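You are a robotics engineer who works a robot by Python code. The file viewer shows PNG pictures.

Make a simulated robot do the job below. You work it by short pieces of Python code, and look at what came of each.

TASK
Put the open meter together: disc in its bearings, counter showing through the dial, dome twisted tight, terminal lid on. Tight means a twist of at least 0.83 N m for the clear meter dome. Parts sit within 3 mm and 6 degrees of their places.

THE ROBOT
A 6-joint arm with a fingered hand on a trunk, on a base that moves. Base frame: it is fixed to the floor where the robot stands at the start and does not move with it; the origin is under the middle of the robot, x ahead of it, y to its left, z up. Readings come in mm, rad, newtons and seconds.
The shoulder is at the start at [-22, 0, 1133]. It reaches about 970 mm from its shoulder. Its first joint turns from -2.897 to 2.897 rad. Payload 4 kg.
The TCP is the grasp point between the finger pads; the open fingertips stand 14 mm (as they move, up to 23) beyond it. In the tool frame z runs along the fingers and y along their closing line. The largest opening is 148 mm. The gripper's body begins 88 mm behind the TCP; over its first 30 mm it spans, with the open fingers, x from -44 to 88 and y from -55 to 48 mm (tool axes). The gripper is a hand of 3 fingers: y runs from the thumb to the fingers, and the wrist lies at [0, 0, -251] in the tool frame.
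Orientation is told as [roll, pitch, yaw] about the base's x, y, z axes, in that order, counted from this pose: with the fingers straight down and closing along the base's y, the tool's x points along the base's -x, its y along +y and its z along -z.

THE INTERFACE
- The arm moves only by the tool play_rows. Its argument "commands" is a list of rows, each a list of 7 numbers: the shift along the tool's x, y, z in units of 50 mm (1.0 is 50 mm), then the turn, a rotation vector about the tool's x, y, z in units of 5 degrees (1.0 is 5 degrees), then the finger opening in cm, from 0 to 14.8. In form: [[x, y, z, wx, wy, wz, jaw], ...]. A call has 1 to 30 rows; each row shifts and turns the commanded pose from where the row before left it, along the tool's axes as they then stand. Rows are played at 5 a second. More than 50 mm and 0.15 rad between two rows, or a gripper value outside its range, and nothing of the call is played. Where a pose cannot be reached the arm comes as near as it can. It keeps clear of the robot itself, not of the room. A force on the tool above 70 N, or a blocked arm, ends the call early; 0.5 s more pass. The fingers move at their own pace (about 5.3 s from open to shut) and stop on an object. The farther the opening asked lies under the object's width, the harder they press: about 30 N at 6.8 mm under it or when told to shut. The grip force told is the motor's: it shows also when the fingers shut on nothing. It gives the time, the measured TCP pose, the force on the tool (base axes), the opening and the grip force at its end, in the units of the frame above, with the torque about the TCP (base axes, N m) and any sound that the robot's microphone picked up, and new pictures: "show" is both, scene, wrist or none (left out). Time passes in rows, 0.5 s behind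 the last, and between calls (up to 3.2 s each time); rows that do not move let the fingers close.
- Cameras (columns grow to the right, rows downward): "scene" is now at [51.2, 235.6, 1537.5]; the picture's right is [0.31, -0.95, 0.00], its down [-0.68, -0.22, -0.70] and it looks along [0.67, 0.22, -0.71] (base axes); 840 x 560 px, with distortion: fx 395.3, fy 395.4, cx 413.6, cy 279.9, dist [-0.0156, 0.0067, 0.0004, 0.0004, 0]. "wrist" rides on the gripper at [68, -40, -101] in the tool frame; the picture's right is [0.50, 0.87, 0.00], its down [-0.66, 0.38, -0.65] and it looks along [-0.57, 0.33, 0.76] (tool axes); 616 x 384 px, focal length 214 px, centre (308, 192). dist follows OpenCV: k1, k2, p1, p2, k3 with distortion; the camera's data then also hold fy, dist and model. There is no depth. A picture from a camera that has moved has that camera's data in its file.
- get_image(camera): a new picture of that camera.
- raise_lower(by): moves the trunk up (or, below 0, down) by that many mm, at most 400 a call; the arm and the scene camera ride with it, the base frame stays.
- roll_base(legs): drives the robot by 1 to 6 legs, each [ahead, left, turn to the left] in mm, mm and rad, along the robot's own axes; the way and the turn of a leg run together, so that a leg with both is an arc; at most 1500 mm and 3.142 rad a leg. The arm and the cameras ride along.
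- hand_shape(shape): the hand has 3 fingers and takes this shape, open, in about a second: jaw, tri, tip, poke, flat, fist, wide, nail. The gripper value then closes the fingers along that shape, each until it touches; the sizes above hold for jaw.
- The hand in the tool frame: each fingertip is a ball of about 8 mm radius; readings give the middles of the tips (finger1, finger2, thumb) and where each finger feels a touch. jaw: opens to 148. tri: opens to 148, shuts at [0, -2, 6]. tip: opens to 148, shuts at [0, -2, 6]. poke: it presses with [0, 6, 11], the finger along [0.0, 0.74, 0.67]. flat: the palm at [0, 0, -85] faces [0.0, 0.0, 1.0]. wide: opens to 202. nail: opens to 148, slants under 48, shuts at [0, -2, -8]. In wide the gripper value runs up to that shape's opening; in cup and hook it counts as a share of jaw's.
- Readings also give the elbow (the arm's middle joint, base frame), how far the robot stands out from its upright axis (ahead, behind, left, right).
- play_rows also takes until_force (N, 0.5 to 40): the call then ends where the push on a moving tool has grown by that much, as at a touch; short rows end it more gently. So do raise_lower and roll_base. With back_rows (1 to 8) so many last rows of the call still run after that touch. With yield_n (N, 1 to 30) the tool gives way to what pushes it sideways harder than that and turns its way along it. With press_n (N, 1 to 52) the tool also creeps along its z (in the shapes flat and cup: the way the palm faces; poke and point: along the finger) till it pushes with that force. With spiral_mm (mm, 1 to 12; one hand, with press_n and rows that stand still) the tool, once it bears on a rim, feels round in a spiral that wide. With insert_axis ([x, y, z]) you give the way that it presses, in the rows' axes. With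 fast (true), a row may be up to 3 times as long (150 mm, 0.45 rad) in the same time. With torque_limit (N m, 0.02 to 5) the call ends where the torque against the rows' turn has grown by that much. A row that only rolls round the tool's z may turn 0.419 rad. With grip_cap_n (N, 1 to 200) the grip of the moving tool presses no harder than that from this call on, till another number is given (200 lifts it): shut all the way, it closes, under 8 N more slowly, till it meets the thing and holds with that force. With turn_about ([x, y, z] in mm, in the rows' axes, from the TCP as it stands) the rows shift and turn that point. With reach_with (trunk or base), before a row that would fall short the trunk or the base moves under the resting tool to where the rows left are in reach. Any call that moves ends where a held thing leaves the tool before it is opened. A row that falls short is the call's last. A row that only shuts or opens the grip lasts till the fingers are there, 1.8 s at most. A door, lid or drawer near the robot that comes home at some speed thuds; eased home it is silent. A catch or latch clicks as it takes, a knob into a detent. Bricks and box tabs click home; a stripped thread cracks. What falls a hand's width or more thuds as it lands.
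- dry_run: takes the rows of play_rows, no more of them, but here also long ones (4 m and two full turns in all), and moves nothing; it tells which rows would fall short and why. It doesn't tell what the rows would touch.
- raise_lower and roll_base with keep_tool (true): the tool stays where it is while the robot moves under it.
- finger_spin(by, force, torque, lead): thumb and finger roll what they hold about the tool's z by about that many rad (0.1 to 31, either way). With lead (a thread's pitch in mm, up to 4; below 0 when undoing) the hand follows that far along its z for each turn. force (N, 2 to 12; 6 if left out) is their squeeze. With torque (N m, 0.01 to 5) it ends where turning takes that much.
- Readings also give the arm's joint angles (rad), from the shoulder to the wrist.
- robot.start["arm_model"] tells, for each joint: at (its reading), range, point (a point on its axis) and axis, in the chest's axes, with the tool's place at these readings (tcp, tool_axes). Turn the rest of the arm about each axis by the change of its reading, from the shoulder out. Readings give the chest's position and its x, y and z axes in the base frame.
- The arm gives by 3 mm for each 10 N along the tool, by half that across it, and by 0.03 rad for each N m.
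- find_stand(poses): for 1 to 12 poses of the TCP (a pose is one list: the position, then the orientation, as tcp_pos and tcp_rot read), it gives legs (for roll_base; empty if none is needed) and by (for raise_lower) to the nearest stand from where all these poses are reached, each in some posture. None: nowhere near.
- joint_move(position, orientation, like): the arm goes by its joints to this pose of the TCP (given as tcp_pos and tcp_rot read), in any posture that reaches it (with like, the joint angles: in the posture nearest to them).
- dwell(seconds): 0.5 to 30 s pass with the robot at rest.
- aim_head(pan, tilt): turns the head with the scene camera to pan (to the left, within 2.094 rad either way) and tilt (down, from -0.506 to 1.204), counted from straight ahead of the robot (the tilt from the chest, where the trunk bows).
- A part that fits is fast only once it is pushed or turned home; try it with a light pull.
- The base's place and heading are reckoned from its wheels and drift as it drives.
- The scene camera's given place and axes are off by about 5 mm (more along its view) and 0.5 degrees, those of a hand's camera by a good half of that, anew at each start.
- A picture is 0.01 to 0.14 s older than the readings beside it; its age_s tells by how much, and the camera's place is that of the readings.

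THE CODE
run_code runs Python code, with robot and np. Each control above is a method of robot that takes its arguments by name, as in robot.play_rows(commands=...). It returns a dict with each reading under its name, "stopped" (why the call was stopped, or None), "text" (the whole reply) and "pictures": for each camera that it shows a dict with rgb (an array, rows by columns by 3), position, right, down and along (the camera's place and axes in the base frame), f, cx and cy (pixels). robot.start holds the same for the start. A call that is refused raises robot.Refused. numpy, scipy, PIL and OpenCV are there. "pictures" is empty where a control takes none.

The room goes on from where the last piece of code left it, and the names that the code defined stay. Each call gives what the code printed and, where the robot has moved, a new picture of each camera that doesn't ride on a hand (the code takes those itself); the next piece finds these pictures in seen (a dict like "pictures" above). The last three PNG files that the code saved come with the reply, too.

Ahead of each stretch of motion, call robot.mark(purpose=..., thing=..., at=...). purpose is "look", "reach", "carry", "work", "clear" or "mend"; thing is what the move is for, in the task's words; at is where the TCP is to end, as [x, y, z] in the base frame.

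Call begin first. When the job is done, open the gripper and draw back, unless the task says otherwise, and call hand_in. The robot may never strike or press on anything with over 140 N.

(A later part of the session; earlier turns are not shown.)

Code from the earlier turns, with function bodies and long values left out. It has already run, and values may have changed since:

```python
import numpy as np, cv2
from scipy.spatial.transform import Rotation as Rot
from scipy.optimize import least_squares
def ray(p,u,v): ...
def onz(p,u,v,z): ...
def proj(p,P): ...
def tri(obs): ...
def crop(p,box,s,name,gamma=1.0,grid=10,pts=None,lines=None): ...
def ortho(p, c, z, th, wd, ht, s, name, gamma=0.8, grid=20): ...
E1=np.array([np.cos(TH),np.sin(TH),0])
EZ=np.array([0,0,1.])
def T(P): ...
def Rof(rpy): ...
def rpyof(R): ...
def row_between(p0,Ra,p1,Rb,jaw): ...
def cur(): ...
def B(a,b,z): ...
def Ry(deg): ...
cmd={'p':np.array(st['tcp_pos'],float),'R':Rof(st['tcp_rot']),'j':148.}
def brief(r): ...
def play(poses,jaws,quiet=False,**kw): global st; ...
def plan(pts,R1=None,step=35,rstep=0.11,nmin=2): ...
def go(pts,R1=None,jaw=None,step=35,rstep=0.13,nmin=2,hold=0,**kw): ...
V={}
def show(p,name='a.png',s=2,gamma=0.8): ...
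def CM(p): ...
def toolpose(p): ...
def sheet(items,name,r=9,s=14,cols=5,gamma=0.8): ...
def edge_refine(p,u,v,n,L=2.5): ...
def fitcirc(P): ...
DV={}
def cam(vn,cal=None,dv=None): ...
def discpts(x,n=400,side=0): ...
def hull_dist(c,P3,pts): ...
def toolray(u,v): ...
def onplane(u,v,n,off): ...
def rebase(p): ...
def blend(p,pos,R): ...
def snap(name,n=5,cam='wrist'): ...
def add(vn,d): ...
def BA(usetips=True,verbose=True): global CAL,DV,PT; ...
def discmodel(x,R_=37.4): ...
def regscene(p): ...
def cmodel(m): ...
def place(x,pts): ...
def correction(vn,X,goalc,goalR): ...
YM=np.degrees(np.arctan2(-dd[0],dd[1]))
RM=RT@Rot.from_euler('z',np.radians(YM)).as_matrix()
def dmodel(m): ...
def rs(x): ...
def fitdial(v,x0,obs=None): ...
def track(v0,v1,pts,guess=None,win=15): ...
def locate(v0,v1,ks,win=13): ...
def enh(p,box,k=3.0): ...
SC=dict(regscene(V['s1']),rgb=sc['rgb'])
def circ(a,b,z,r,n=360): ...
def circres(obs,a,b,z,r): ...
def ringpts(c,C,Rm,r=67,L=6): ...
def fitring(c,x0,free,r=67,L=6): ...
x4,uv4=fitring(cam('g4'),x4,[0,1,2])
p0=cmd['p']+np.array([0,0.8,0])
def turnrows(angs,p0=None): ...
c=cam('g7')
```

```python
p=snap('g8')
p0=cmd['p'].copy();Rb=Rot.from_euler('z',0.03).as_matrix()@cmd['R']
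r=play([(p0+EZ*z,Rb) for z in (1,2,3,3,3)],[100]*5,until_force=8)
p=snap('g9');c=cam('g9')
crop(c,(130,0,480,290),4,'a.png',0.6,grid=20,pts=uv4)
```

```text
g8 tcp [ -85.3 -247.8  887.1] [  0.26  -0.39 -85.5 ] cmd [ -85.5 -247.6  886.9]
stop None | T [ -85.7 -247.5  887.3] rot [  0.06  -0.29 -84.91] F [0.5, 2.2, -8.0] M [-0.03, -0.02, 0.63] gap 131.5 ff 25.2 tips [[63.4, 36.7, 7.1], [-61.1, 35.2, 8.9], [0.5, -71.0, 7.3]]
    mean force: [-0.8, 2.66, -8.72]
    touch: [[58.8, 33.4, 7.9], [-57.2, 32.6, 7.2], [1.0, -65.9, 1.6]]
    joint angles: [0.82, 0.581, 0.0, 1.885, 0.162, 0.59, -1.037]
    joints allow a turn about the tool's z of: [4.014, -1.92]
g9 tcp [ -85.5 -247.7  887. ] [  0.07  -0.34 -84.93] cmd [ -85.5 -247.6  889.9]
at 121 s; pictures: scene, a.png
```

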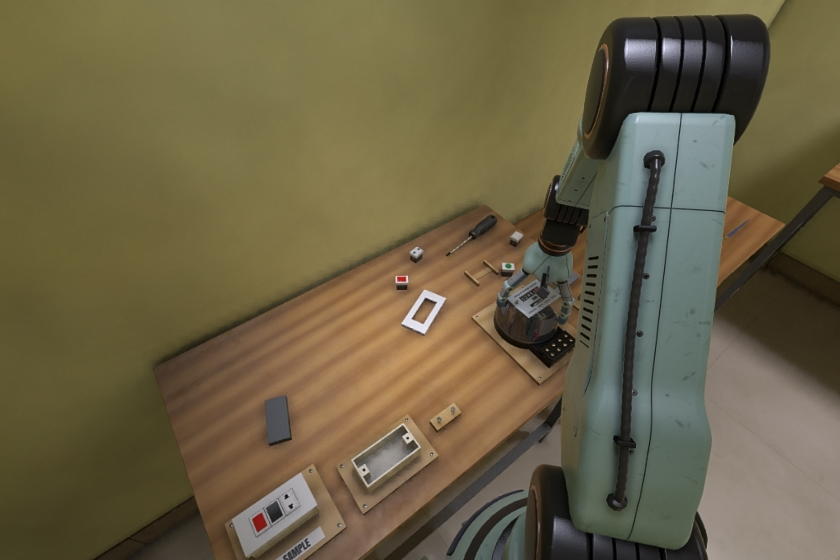

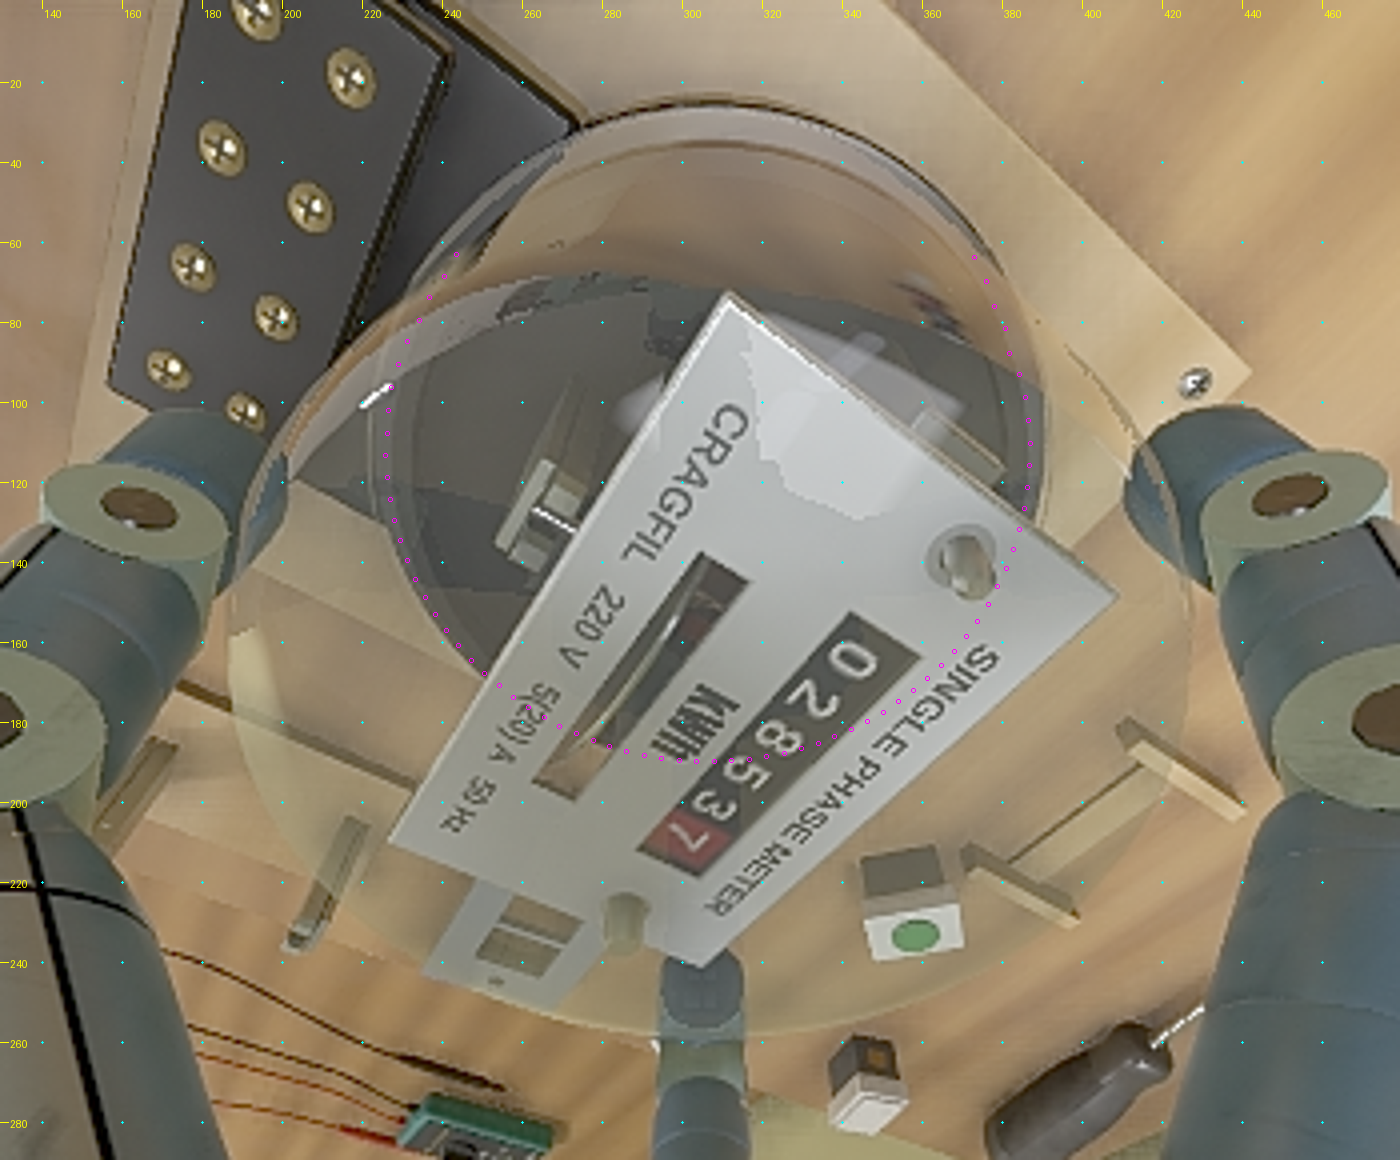

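```python
robot.mark(purpose='clear',thing='clear meter dome',at=B(-85,-245,935).tolist())
r=play([(cmd['p'],cmd['R'])],[148],quiet=True)
go([cmd['p']+EZ*25,B(-85,-244,935)],step=18)
p=snap('h0');c=cam('h0');show(c)
sc=snap('s6',n=10,cam='scene');SC=dict(SC,rgb=sc['rgb'])
crop(SC,(252,385,305,455),14,'b.png',0.7,grid=5)
crop(cam('e2'),(170,0,300,150),8,'c.png',0.5,grid=10)
```

```text
stop None | T [ -84.2 -242.7  935.2] rot [  0.29  -0.4  -84.86] F [0.3, 0.5, -1.2] M [-0.04, -0.01, -0.01] gap 147.1 ff 0.0 tips [[70.6, 40.8, 5.8], [-70.5, 40.7, 5.4], [-0.1, -82.6, 5.8]]
    joint angles: [0.82, 0.483, 0.0, 1.885, 0.141, 0.686, -1.012]
    joints allow a turn about the tool's z of: [4.014, -1.92]
h0 tcp [ -84.2 -243.1  935.3] [  0.27  -0.44 -84.87] cmd [ -85. -244.  935.]
at 124 s; pictures: scene, a.png, b.png, c.png
```

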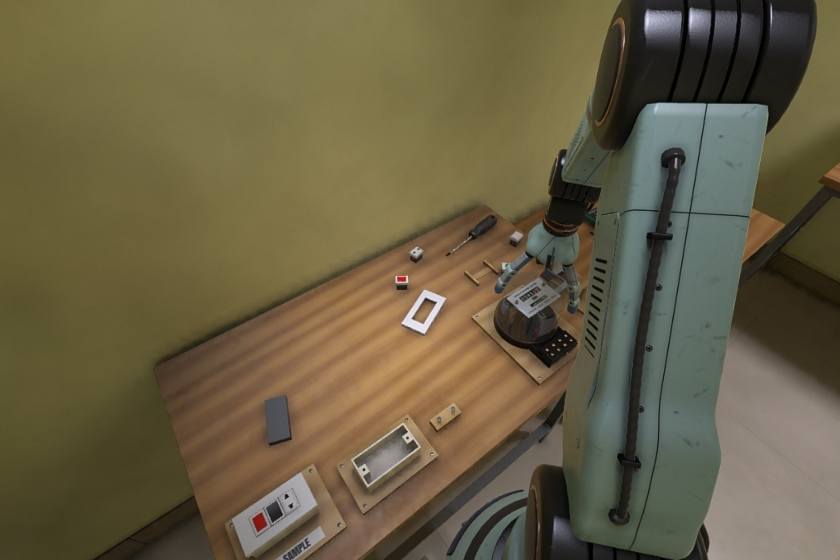

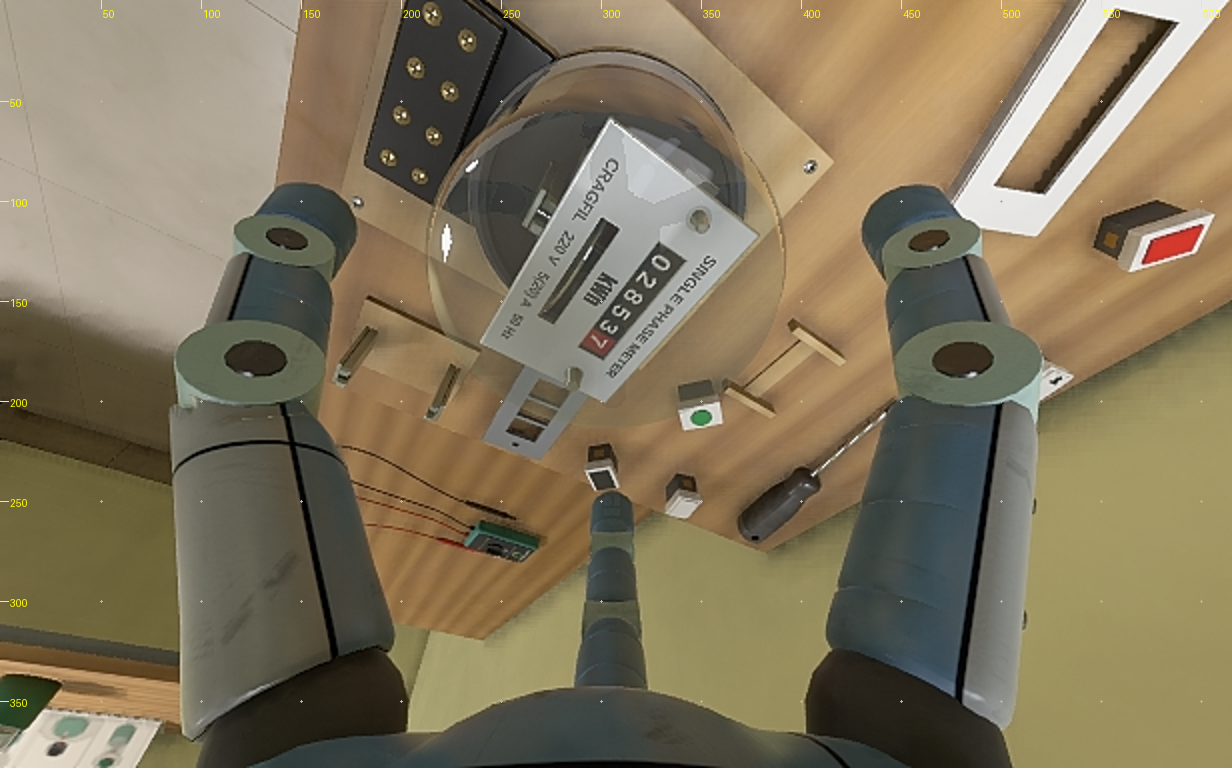

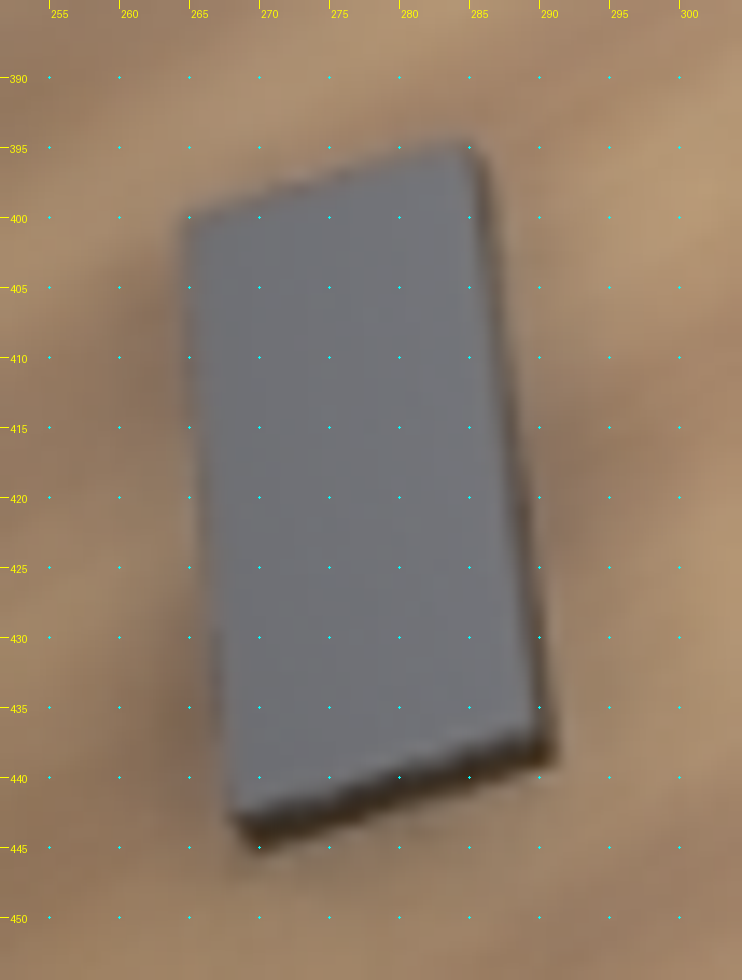

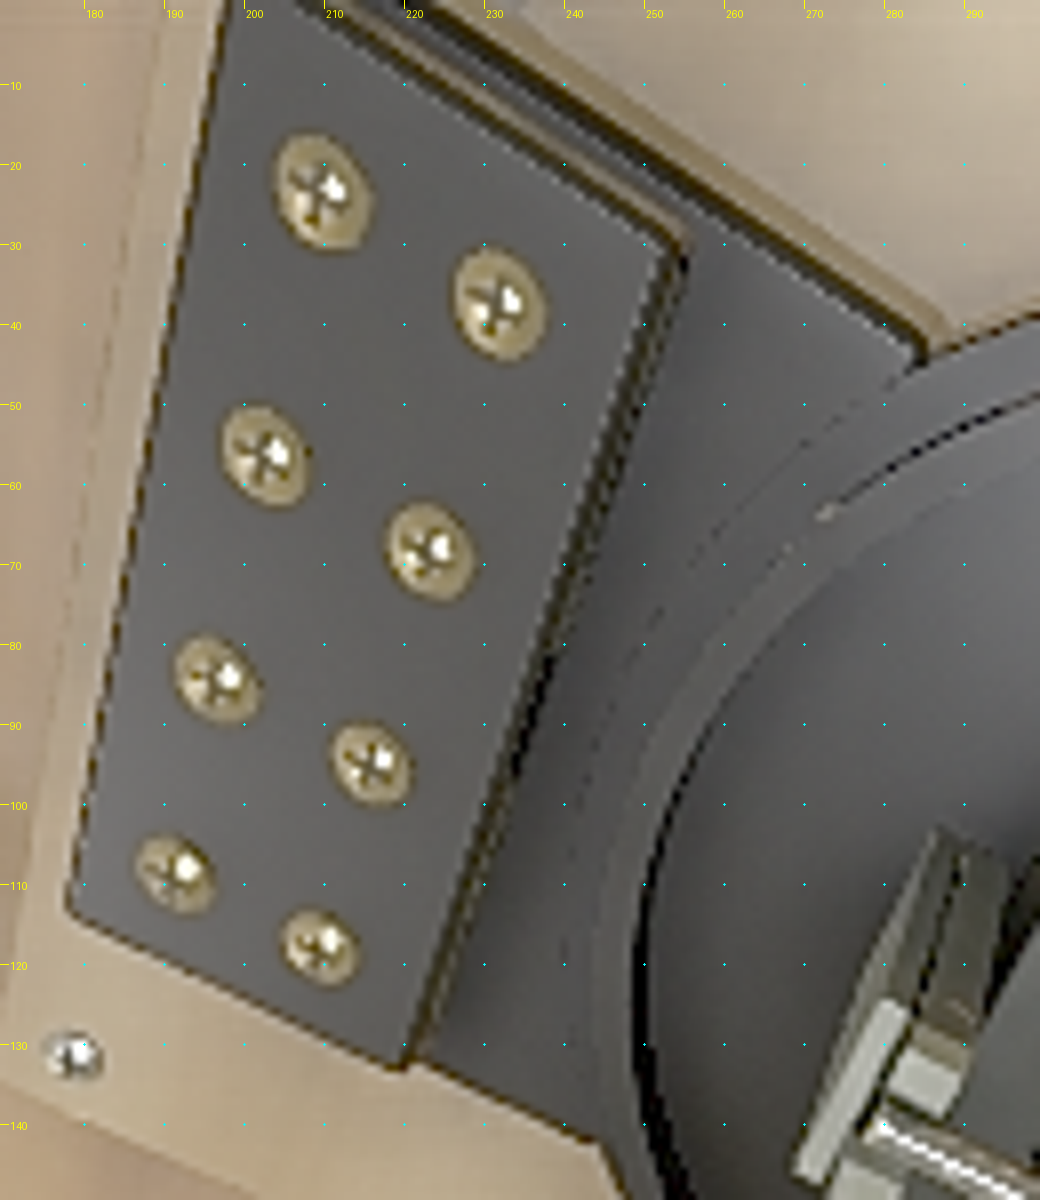

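```python
for k in ('t1','t4','t5','t8'):print(k,T(PT[k]))
TB=np.mean([PT[k] for k in ('t1','t4','t5','t8')],0);print('block centre',T(TB))
e2c=cam('e2');m_=cam('m1')
for nm,o in {'fl':[(e2c,252,31.8),(m_,227.8,42.8)],'nr':[(e2c,178,113.3),(m_,175.8,105.3)],'fr':[(e2c,219.5,133.6)],'nl':[(m_,189,19.3)],'low nl':[(m_,189.3,12)]}.items():
    print(nm,[ (RM.T@(onz(*q,818.5 if nm[0]!='l' else 810)-TB)).round(1).tolist() for q in o])
LS={'a':(264.2,399.6),'b':(285.2,394.2),'c':(290,436.2),'d':(267.6,442.8)}
for k,uv in (('a',(57.5,100.5)),('b',(42,141.3))):
    Q,e=tri([(SC,*LS[k]),(cam('p1'),*uv)]);print(k,T(Q),e)
print('bottom',T(onz(cam('p1'),77,93.5,779.7)),T(onz(cam('p1'),60.5,132.8,779.7)))
LQ={k:T(onz(SC,*uv,793)) for k,uv in LS.items()};print(LQ);LC=np.mean(list(LQ.values()),0);dd=LQ['a']+LQ['b']-LQ['c']-LQ['d'];print(LC,np.linalg.norm(dd)/2,np.degrees(np.arctan2(dd[1],dd[0])),np.linalg.norm(LQ['a']+LQ['d']-LQ['c']-LQ['b'])/2)
crop(cam('W5'),(385,130,450,185),12,'a.png',0.6);crop(cam('g1'),(420,125,560,215),8,'b.png',0.6)
```

```text
t1 [-184.5 -279.   819.3]
t4 [-185.7 -219.1  819.3]
t5 [-170.6 -278.7  819.3]
t8 [-171.8 -218.9  819.3]
block centre [-178.2 -248.9  819.3]
fl [[17.2, 39.0, -0.8], [17.0, 39.3, -0.8]]
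nr [[-16.0, -39.6, -0.8], [-15.8, -39.7, -0.8]]
fr [[17.2, -39.9, -0.8]]
nl [[-15.3, 39.9, -0.8]]
low nl [[-18.8, 43.0, -9.3]]
a [ 73.1 309.1 794.3] [0.9, 0.9]
b [ 60.5 270.6 793.7] [0.8, 0.8]
bottom [ 72.3 309.2 779.7] [ 60.3 270.8 779.7]
{'a': array([ 74.5, 308.5, 793. ]), 'b': array([ 61.6, 270. , 793. ]), 'c': array([-20.9, 295.9, 793. ]), 'd': array([ -8.7, 334.5, 793. ])}
[ 26.625 302.225 793.   ] 86.81892074887823 -17.391425249726396 40.541398594523116
at 124 s; pictures: a.png, b.png
```

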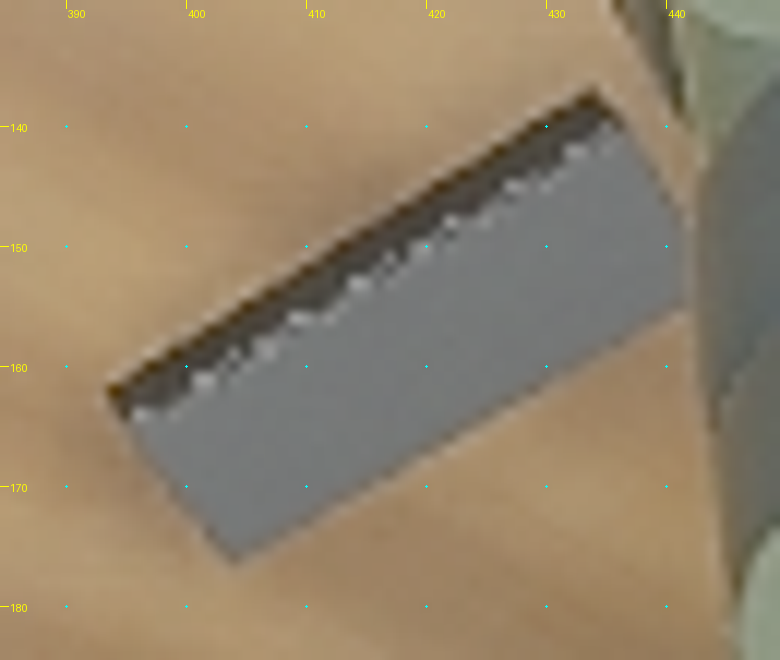

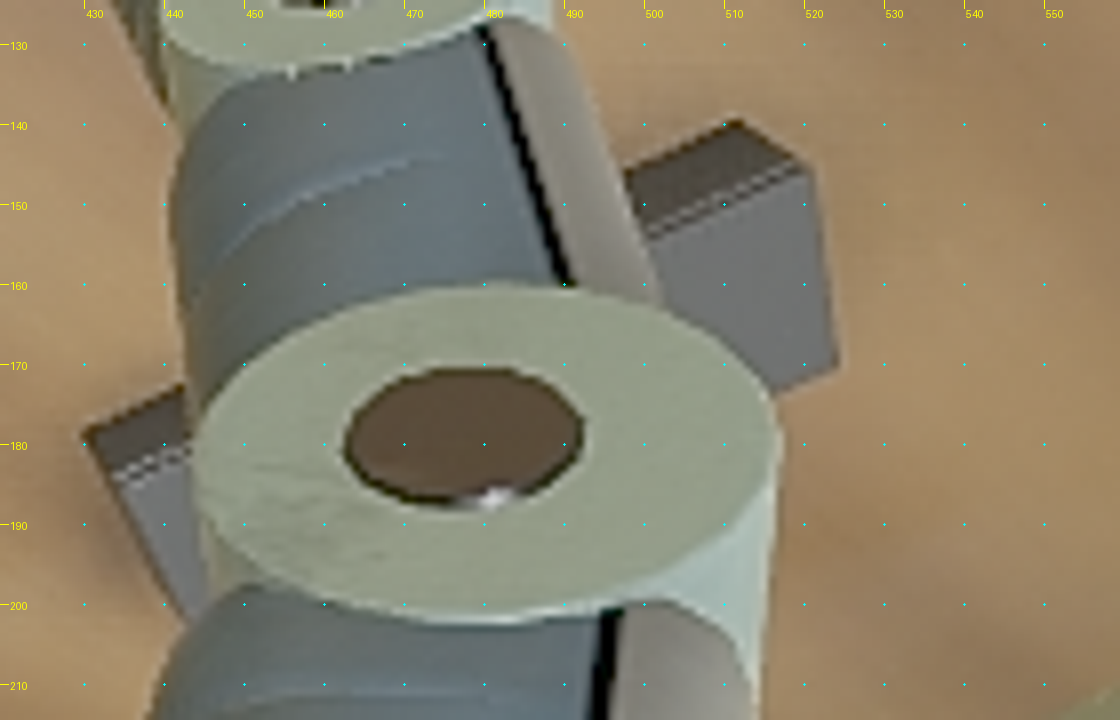

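```python
robot.mark(purpose='reach',thing='terminal lid',at=B(20.6,286.3,795.5).tolist())
go([B(-50,-80,935),B(5,190,895),B(19,275,852),B(20.6,286.3,822)],Ry(-17.4),jaw=112,step=34,grip_cap_n=12)
p=snap('l1');c=cam('l1');show(c)
crop(c,(235,70,395,220),8,'b.png',0.6,grid=10,pts=proj(c,[B(*q) for q in LQ.values()]))
```

```text
stop None | T [ 29.5 283.9 820.4] rot [ -0.11   0.17 -18.51] F [0.1, -0.3, 0.1] M [-0.01, 0.0, -0.01] gap 110.7 ff 0.1 tips [[55.9, 32.4, 5.6], [-55.0, 31.4, 6.1], [-0.1, -63.3, 5.8]]
    joint angles: [-0.372, 0.695, 0.0, 1.869, -0.099, 0.468, -0.789]
    joints allow a turn about the tool's z of: [3.665, -2.094]
l1 tcp [ 29.9 283.8 820.3] [ -0.09   0.12 -18.52] cmd [ 20.6 286.3 822. ]
at 129 s; pictures: scene, a.png, b.png
```

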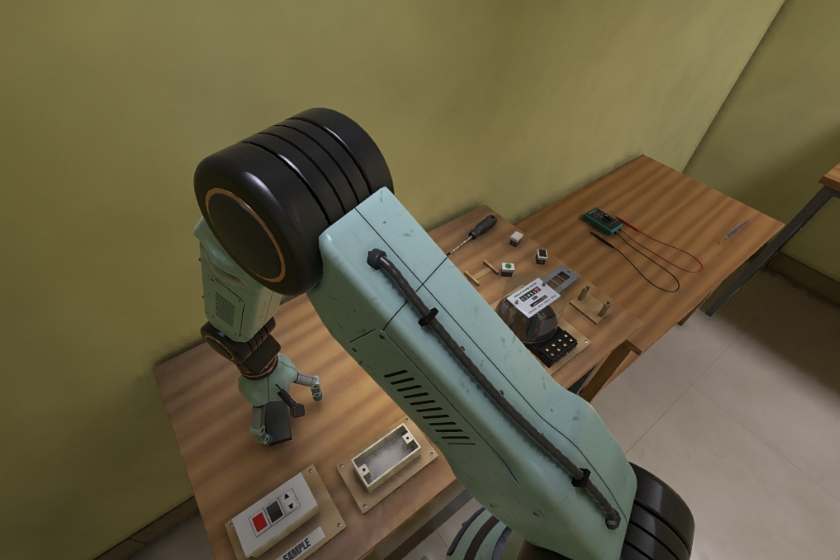

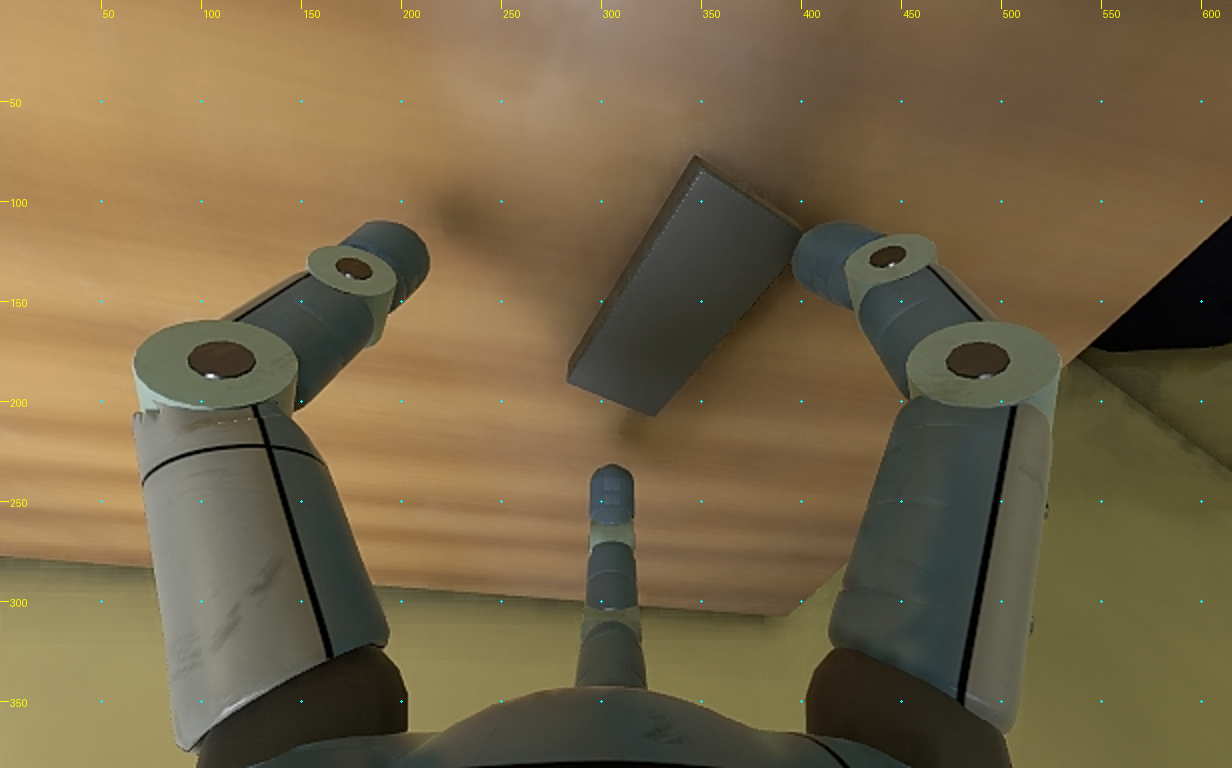

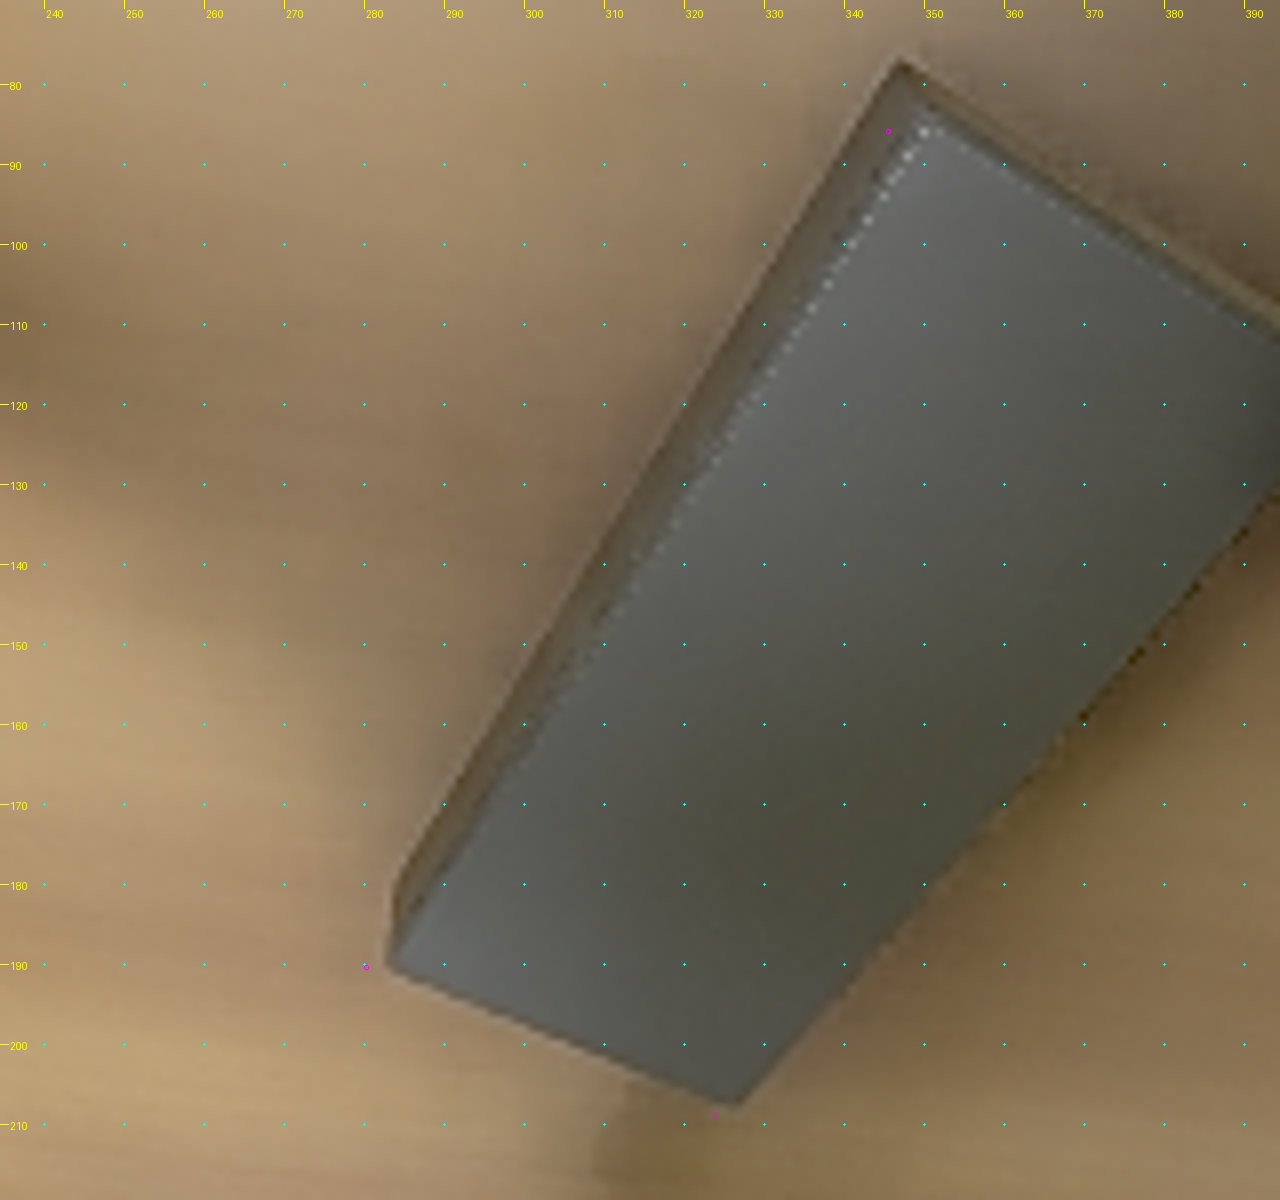

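```python
rebase(V['l1'])
def lmodel(m):
    L,W,H=m
    return {'nl':(-W,L,H),'fl':(W,L,H),'fr':(W,-L,H),'nr':(-W,-L,H),'bnl':(-W,L,0),'bnr':(-W,-L,0),'bfl':(W,L,0),'bfr':(W,-L,0)}
LF={'l1':{'nl':(349.3,83.6),'nr':(282.5,190.3),'fr':(326.8,208.2),'bnl':(347,76.4),'bnr':(283.8,179.3)},'p1':{'fr':(59,99.8),'nr':(42,141.5),'bfr':(77,93.5),'bnr':(60.5,132.8)},'g1':{'bnl':(511.5,139.2),'nl':(521.3,145.6),'fl':(524.5,170.3),'bnr':(429.3,178.3)},'W5':{'bnr':(392.8,162),'fr':(404,176.6),'bnl':(434.2,136.4)}}
def rs(x):
    M=lmodel(x[:3]);ps=np.r_[x[3:6],0,0,x[6]];out=[[(x[5]-780)*.5]]
    for i,(v,o) in enumerate(LF.items()):
        dv=DV.get(v,np.zeros(6))+np.r_[x[7+3*i:10+3*i],0,0,0]
        out.append((proj(cam(v,dv=dv),place(ps,[M[k] for k in o]))-list(o.values())).ravel());out.append(x[7+3*i:10+3*i]*(.5 if i else 5))
    return np.concatenate(out)
s=least_squares(rs,[43.5,20.2,14,25.7,302.5,780,72.6]+[0]*12);print(s.x.round(2),s.fun.round(1));LMOD=s.x[:3];LM=lmodel(LMOD);LX=np.r_[s.x[3:6],0,0,s.x[6]]
print('in tool',c['R'].T@(B(*LX[:3])-c['tcp']))
crop(c,(330,65,420,150),10,'b.png',0.6,grid=10,pts=proj(c,place(LX,list(LM.values()))))
```

```text
[ 43.69  20.29  13.55  24.82 303.94 780.12  72.57  -0.01  -0.01  -0.    -0.21   0.14   0.03   0.46   0.45   0.14   0.44   0.19   0.01] [ 0.1  0.7 -0.5 -0.1 -0.1 -0.2 -0.1 -0.5  0.5 -0.   0.2 -0.  -0.  -0.  -0.6  0.3  0.7  0.3  0.1 -0.5 -0.1 -0.1 -0.1  0.1  0.   0.2 -0.  -0.1 -0.3 -0.2  0.4
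  0.1  0.1  0.2  0.2  0.1  0.3 -0.2 -0.2  0.3 -0.3  0.1  0.2  0.1  0. ]
in tool [11.1495336  17.49095006 40.20126066]
at 129 s; pictures: b.png
```

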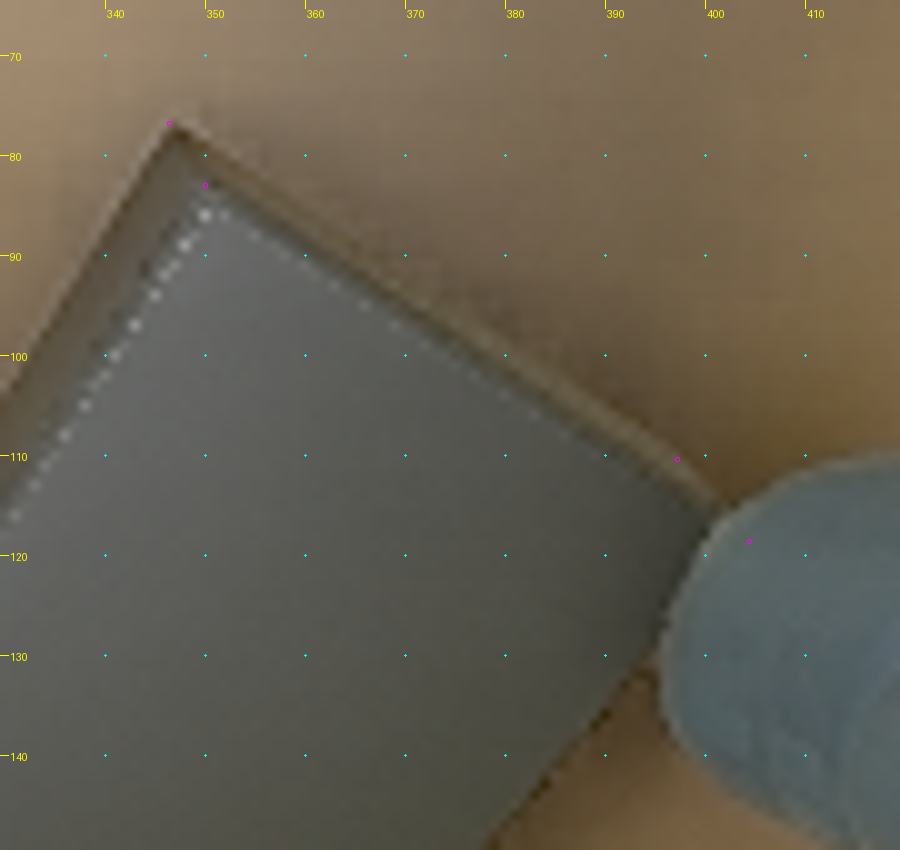

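```python
tg=B(19.7,287.7,796.3)
robot.mark(purpose='reach',thing='terminal lid',at=tg.tolist())
go([tg+EZ*17+E1*1,tg],Ry(-17.43),step=8,until_force=3)
p=snap('l2');c=cam('l2');print('in tool',c['R'].T@(B(*LX[:3])-c['tcp']))
crop(c,(250,80,440,250),7,'b.png',0.6,grid=10,pts=proj(c,place(LX,list(LM.values()))))
```

```text
stop None | T [ 20.3 285.9 795.8] rot [  0.     0.11 -17.48] F [0.7, -0.6, 0.1] M [-0.04, 0.03, 0.0] gap 110.7 ff 0.2 tips [[55.9, 32.4, 5.6], [-55.0, 31.4, 6.1], [-0.1, -63.3, 5.8]]
    joint angles: [-0.382, 0.737, 0.0, 1.89, -0.115, 0.405, -0.775]
    joints allow a turn about the tool's z of: [3.665, -2.269]
l2 tcp [ 20.1 286.4 796.2] [ -0.09   0.12 -17.51] cmd [ 19.7 287.7 796.3]
in tool [ 0.71718427 18.16858445 16.05702617]
at 131 s; pictures: scene, b.png
```

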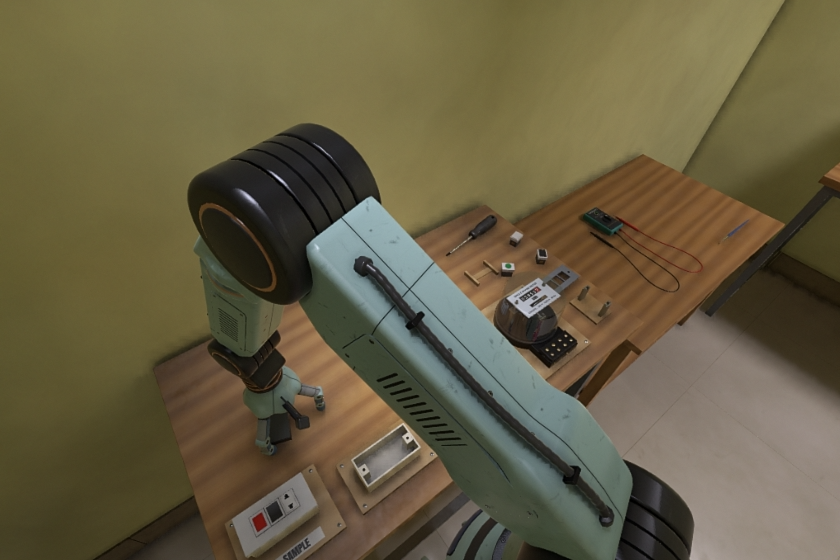

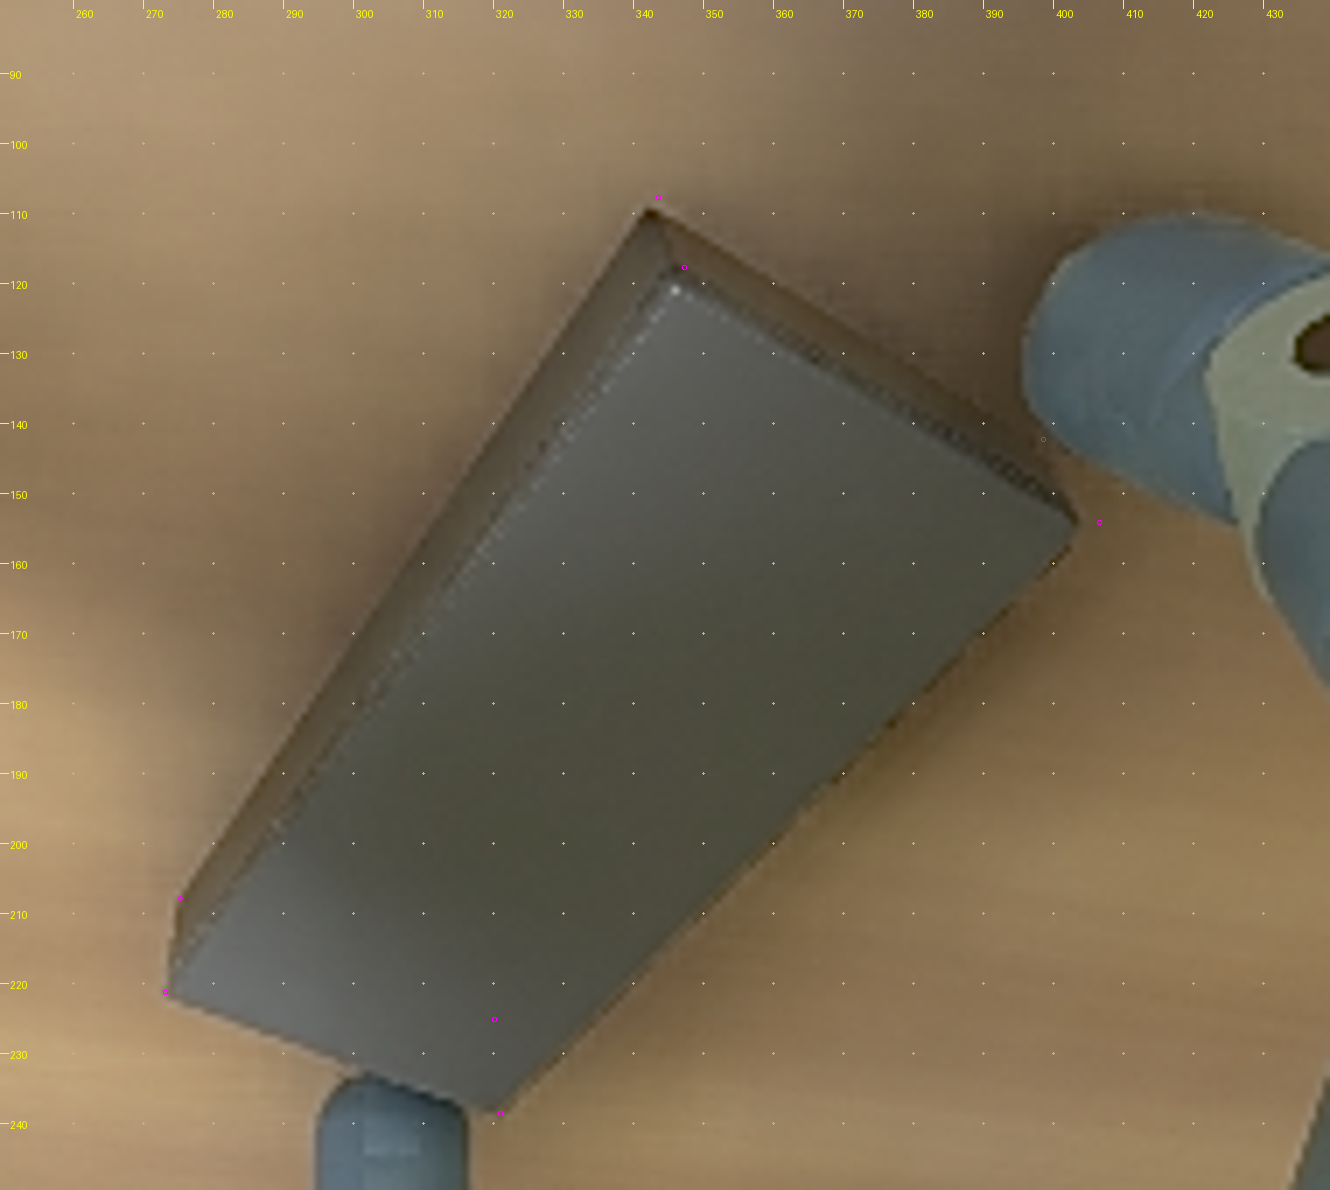

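```python
r=play([(cmd['p']+cmd['R'][:,1]*0.7,cmd['R'])]*5,[0]*5,grip_cap_n=12)
p=snap('l3');c=cam('l3');print('in tool',c['R'].T@(B(*LX[:3])-c['tcp']))
crop(c,(180,80,440,250),5,'b.png',0.6,grid=10,pts=proj(c,place(LX,list(LM.values()))))
```

```text
stop None | T [ 20.2 288.3 796.8] rot [  0.11   0.11 -17.53] F [0.2, -0.1, -0.2] M [0.02, -0.02, -0.01] gap 80.4 ff 12.0 tips [[49.7, 22.2, 5.7], [-46.7, 19.7, 6.3], [-0.1, -41.7, 5.2]]
    mean force: [0.22, 0.0, 0.03]
    touch: [[44.9, 22.1, 6.3], [-41.9, 19.6, 6.2], -]
    joint angles: [-0.384, 0.737, 0.0, 1.887, -0.117, 0.407, -0.775]
    joints allow a turn about the tool's z of: [3.665, -2.269]
l3 tcp [ 20.2 287.8 797. ] [  0.06   0.05 -17.56] cmd [ 19.9 288.4 796.3]
in tool [ 0.44752986 16.77865776 16.92466205]
at 137 s; pictures: scene, b.png
```

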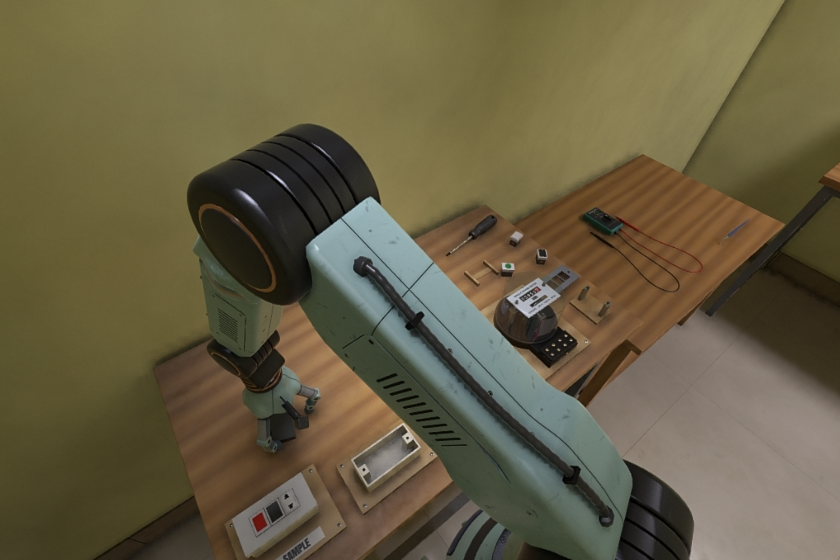

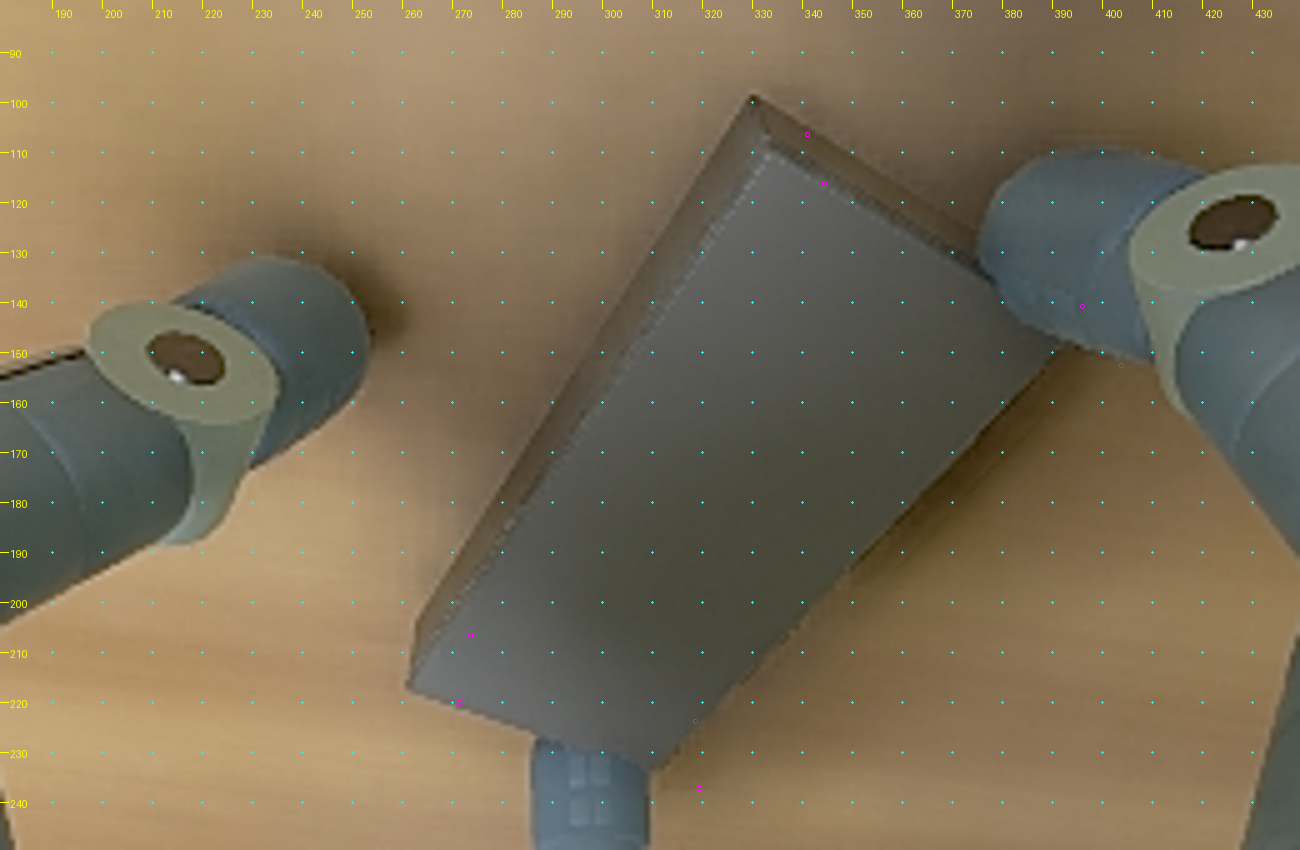

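```python
pts=[cmd['p']+EZ*20,B(5,255,872),B(-110,30,893),B(-205,-140,888),B(-209,-215,870),B(-197,-249,853),B(-189,-250.5,843)]
ps=plan(pts,Ry(-90+YM),step=32,rstep=.13);print(len(ps))
rows=[];p_,R_=cmd['p'],cmd['R']
for p1,R1 in ps: rows.append([float(v) for v in row_between(p_,R_,p1,R1,0)]);p_,R_=p1,R1
q=robot.dry_run(commands=rows);print(q['text'])
hand=[(-47,20,6,9),(-57,26,-15,10),(-60,29,-49,12),(49,22,6,9),(58,27,-15,10),(60,30,-49,12),(-44,30,17,0),(0,30,17,0),(44,30,17,0),(-22,30,17,0)]
cl=[]
for p1,R1 in ps:
    m=[]
    for h in hand:
        Q=T(p1+R1@np.array(h[:3],float));dr=np.hypot(Q[0]+85.3,Q[1]+247.5)-68;dz=Q[2]-900
        m.append((np.hypot(max(dr,0),max(dz,0)) if max(dr,dz)>0 else max(dr,dz))-h[3])
    cl.append(round(min(m)))
print(cl)
if 'every row is in reach' in q['text'] and min(cl)>=4:
    robot.mark(purpose='carry',thing='terminal lid',at=B(-187.5,-250,827).tolist())
    play(ps,[0]*len(ps))
    p=snap('l4');c=cam('l4');show(c)
    crop(c,(230,70,420,250),7,'b.png',0.55,grid=10)
```

```text
28
every row is in reach
fingertips at the last pose, as now bent (base frame): [[591.0, 195.0, 838.0], [636.0, 109.0, 838.0], [559.0, 121.0, 838.0]]
[485, 483, 475, 461, 444, 425, 403, 377, 348, 316, 282, 247, 212, 179, 147, 117, 89, 64, 44, 29, 22, 17, 14, 14, 17, 19, 13, 6]
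stop None | T [-186.  -251.4  843.1] rot [  0.06  -0.23 -88.52] F [0.0, 0.0, -0.7] M [0.01, 0.01, -0.03] gap 80.3 ff 11.8 tips [[51.3, 22.0, 5.9], [-46.7, 19.7, 6.3], [-0.1, -41.7, 5.2]]
    touch: [[45.1, 22.5, 5.8], [-41.7, 19.2, 6.1], -]
    joint angles: [0.986, 0.607, 0.0, 2.091, 0.278, 0.384, -1.264]
    joints allow a turn about the tool's z of: [4.189, -1.745]
l4 tcp [-186.3 -251.4  842.9] [  0.07  -0.27 -88.53] cmd [-189.  -250.5  843. ]
at 145 s; pictures: scene, a.png, b.png
```

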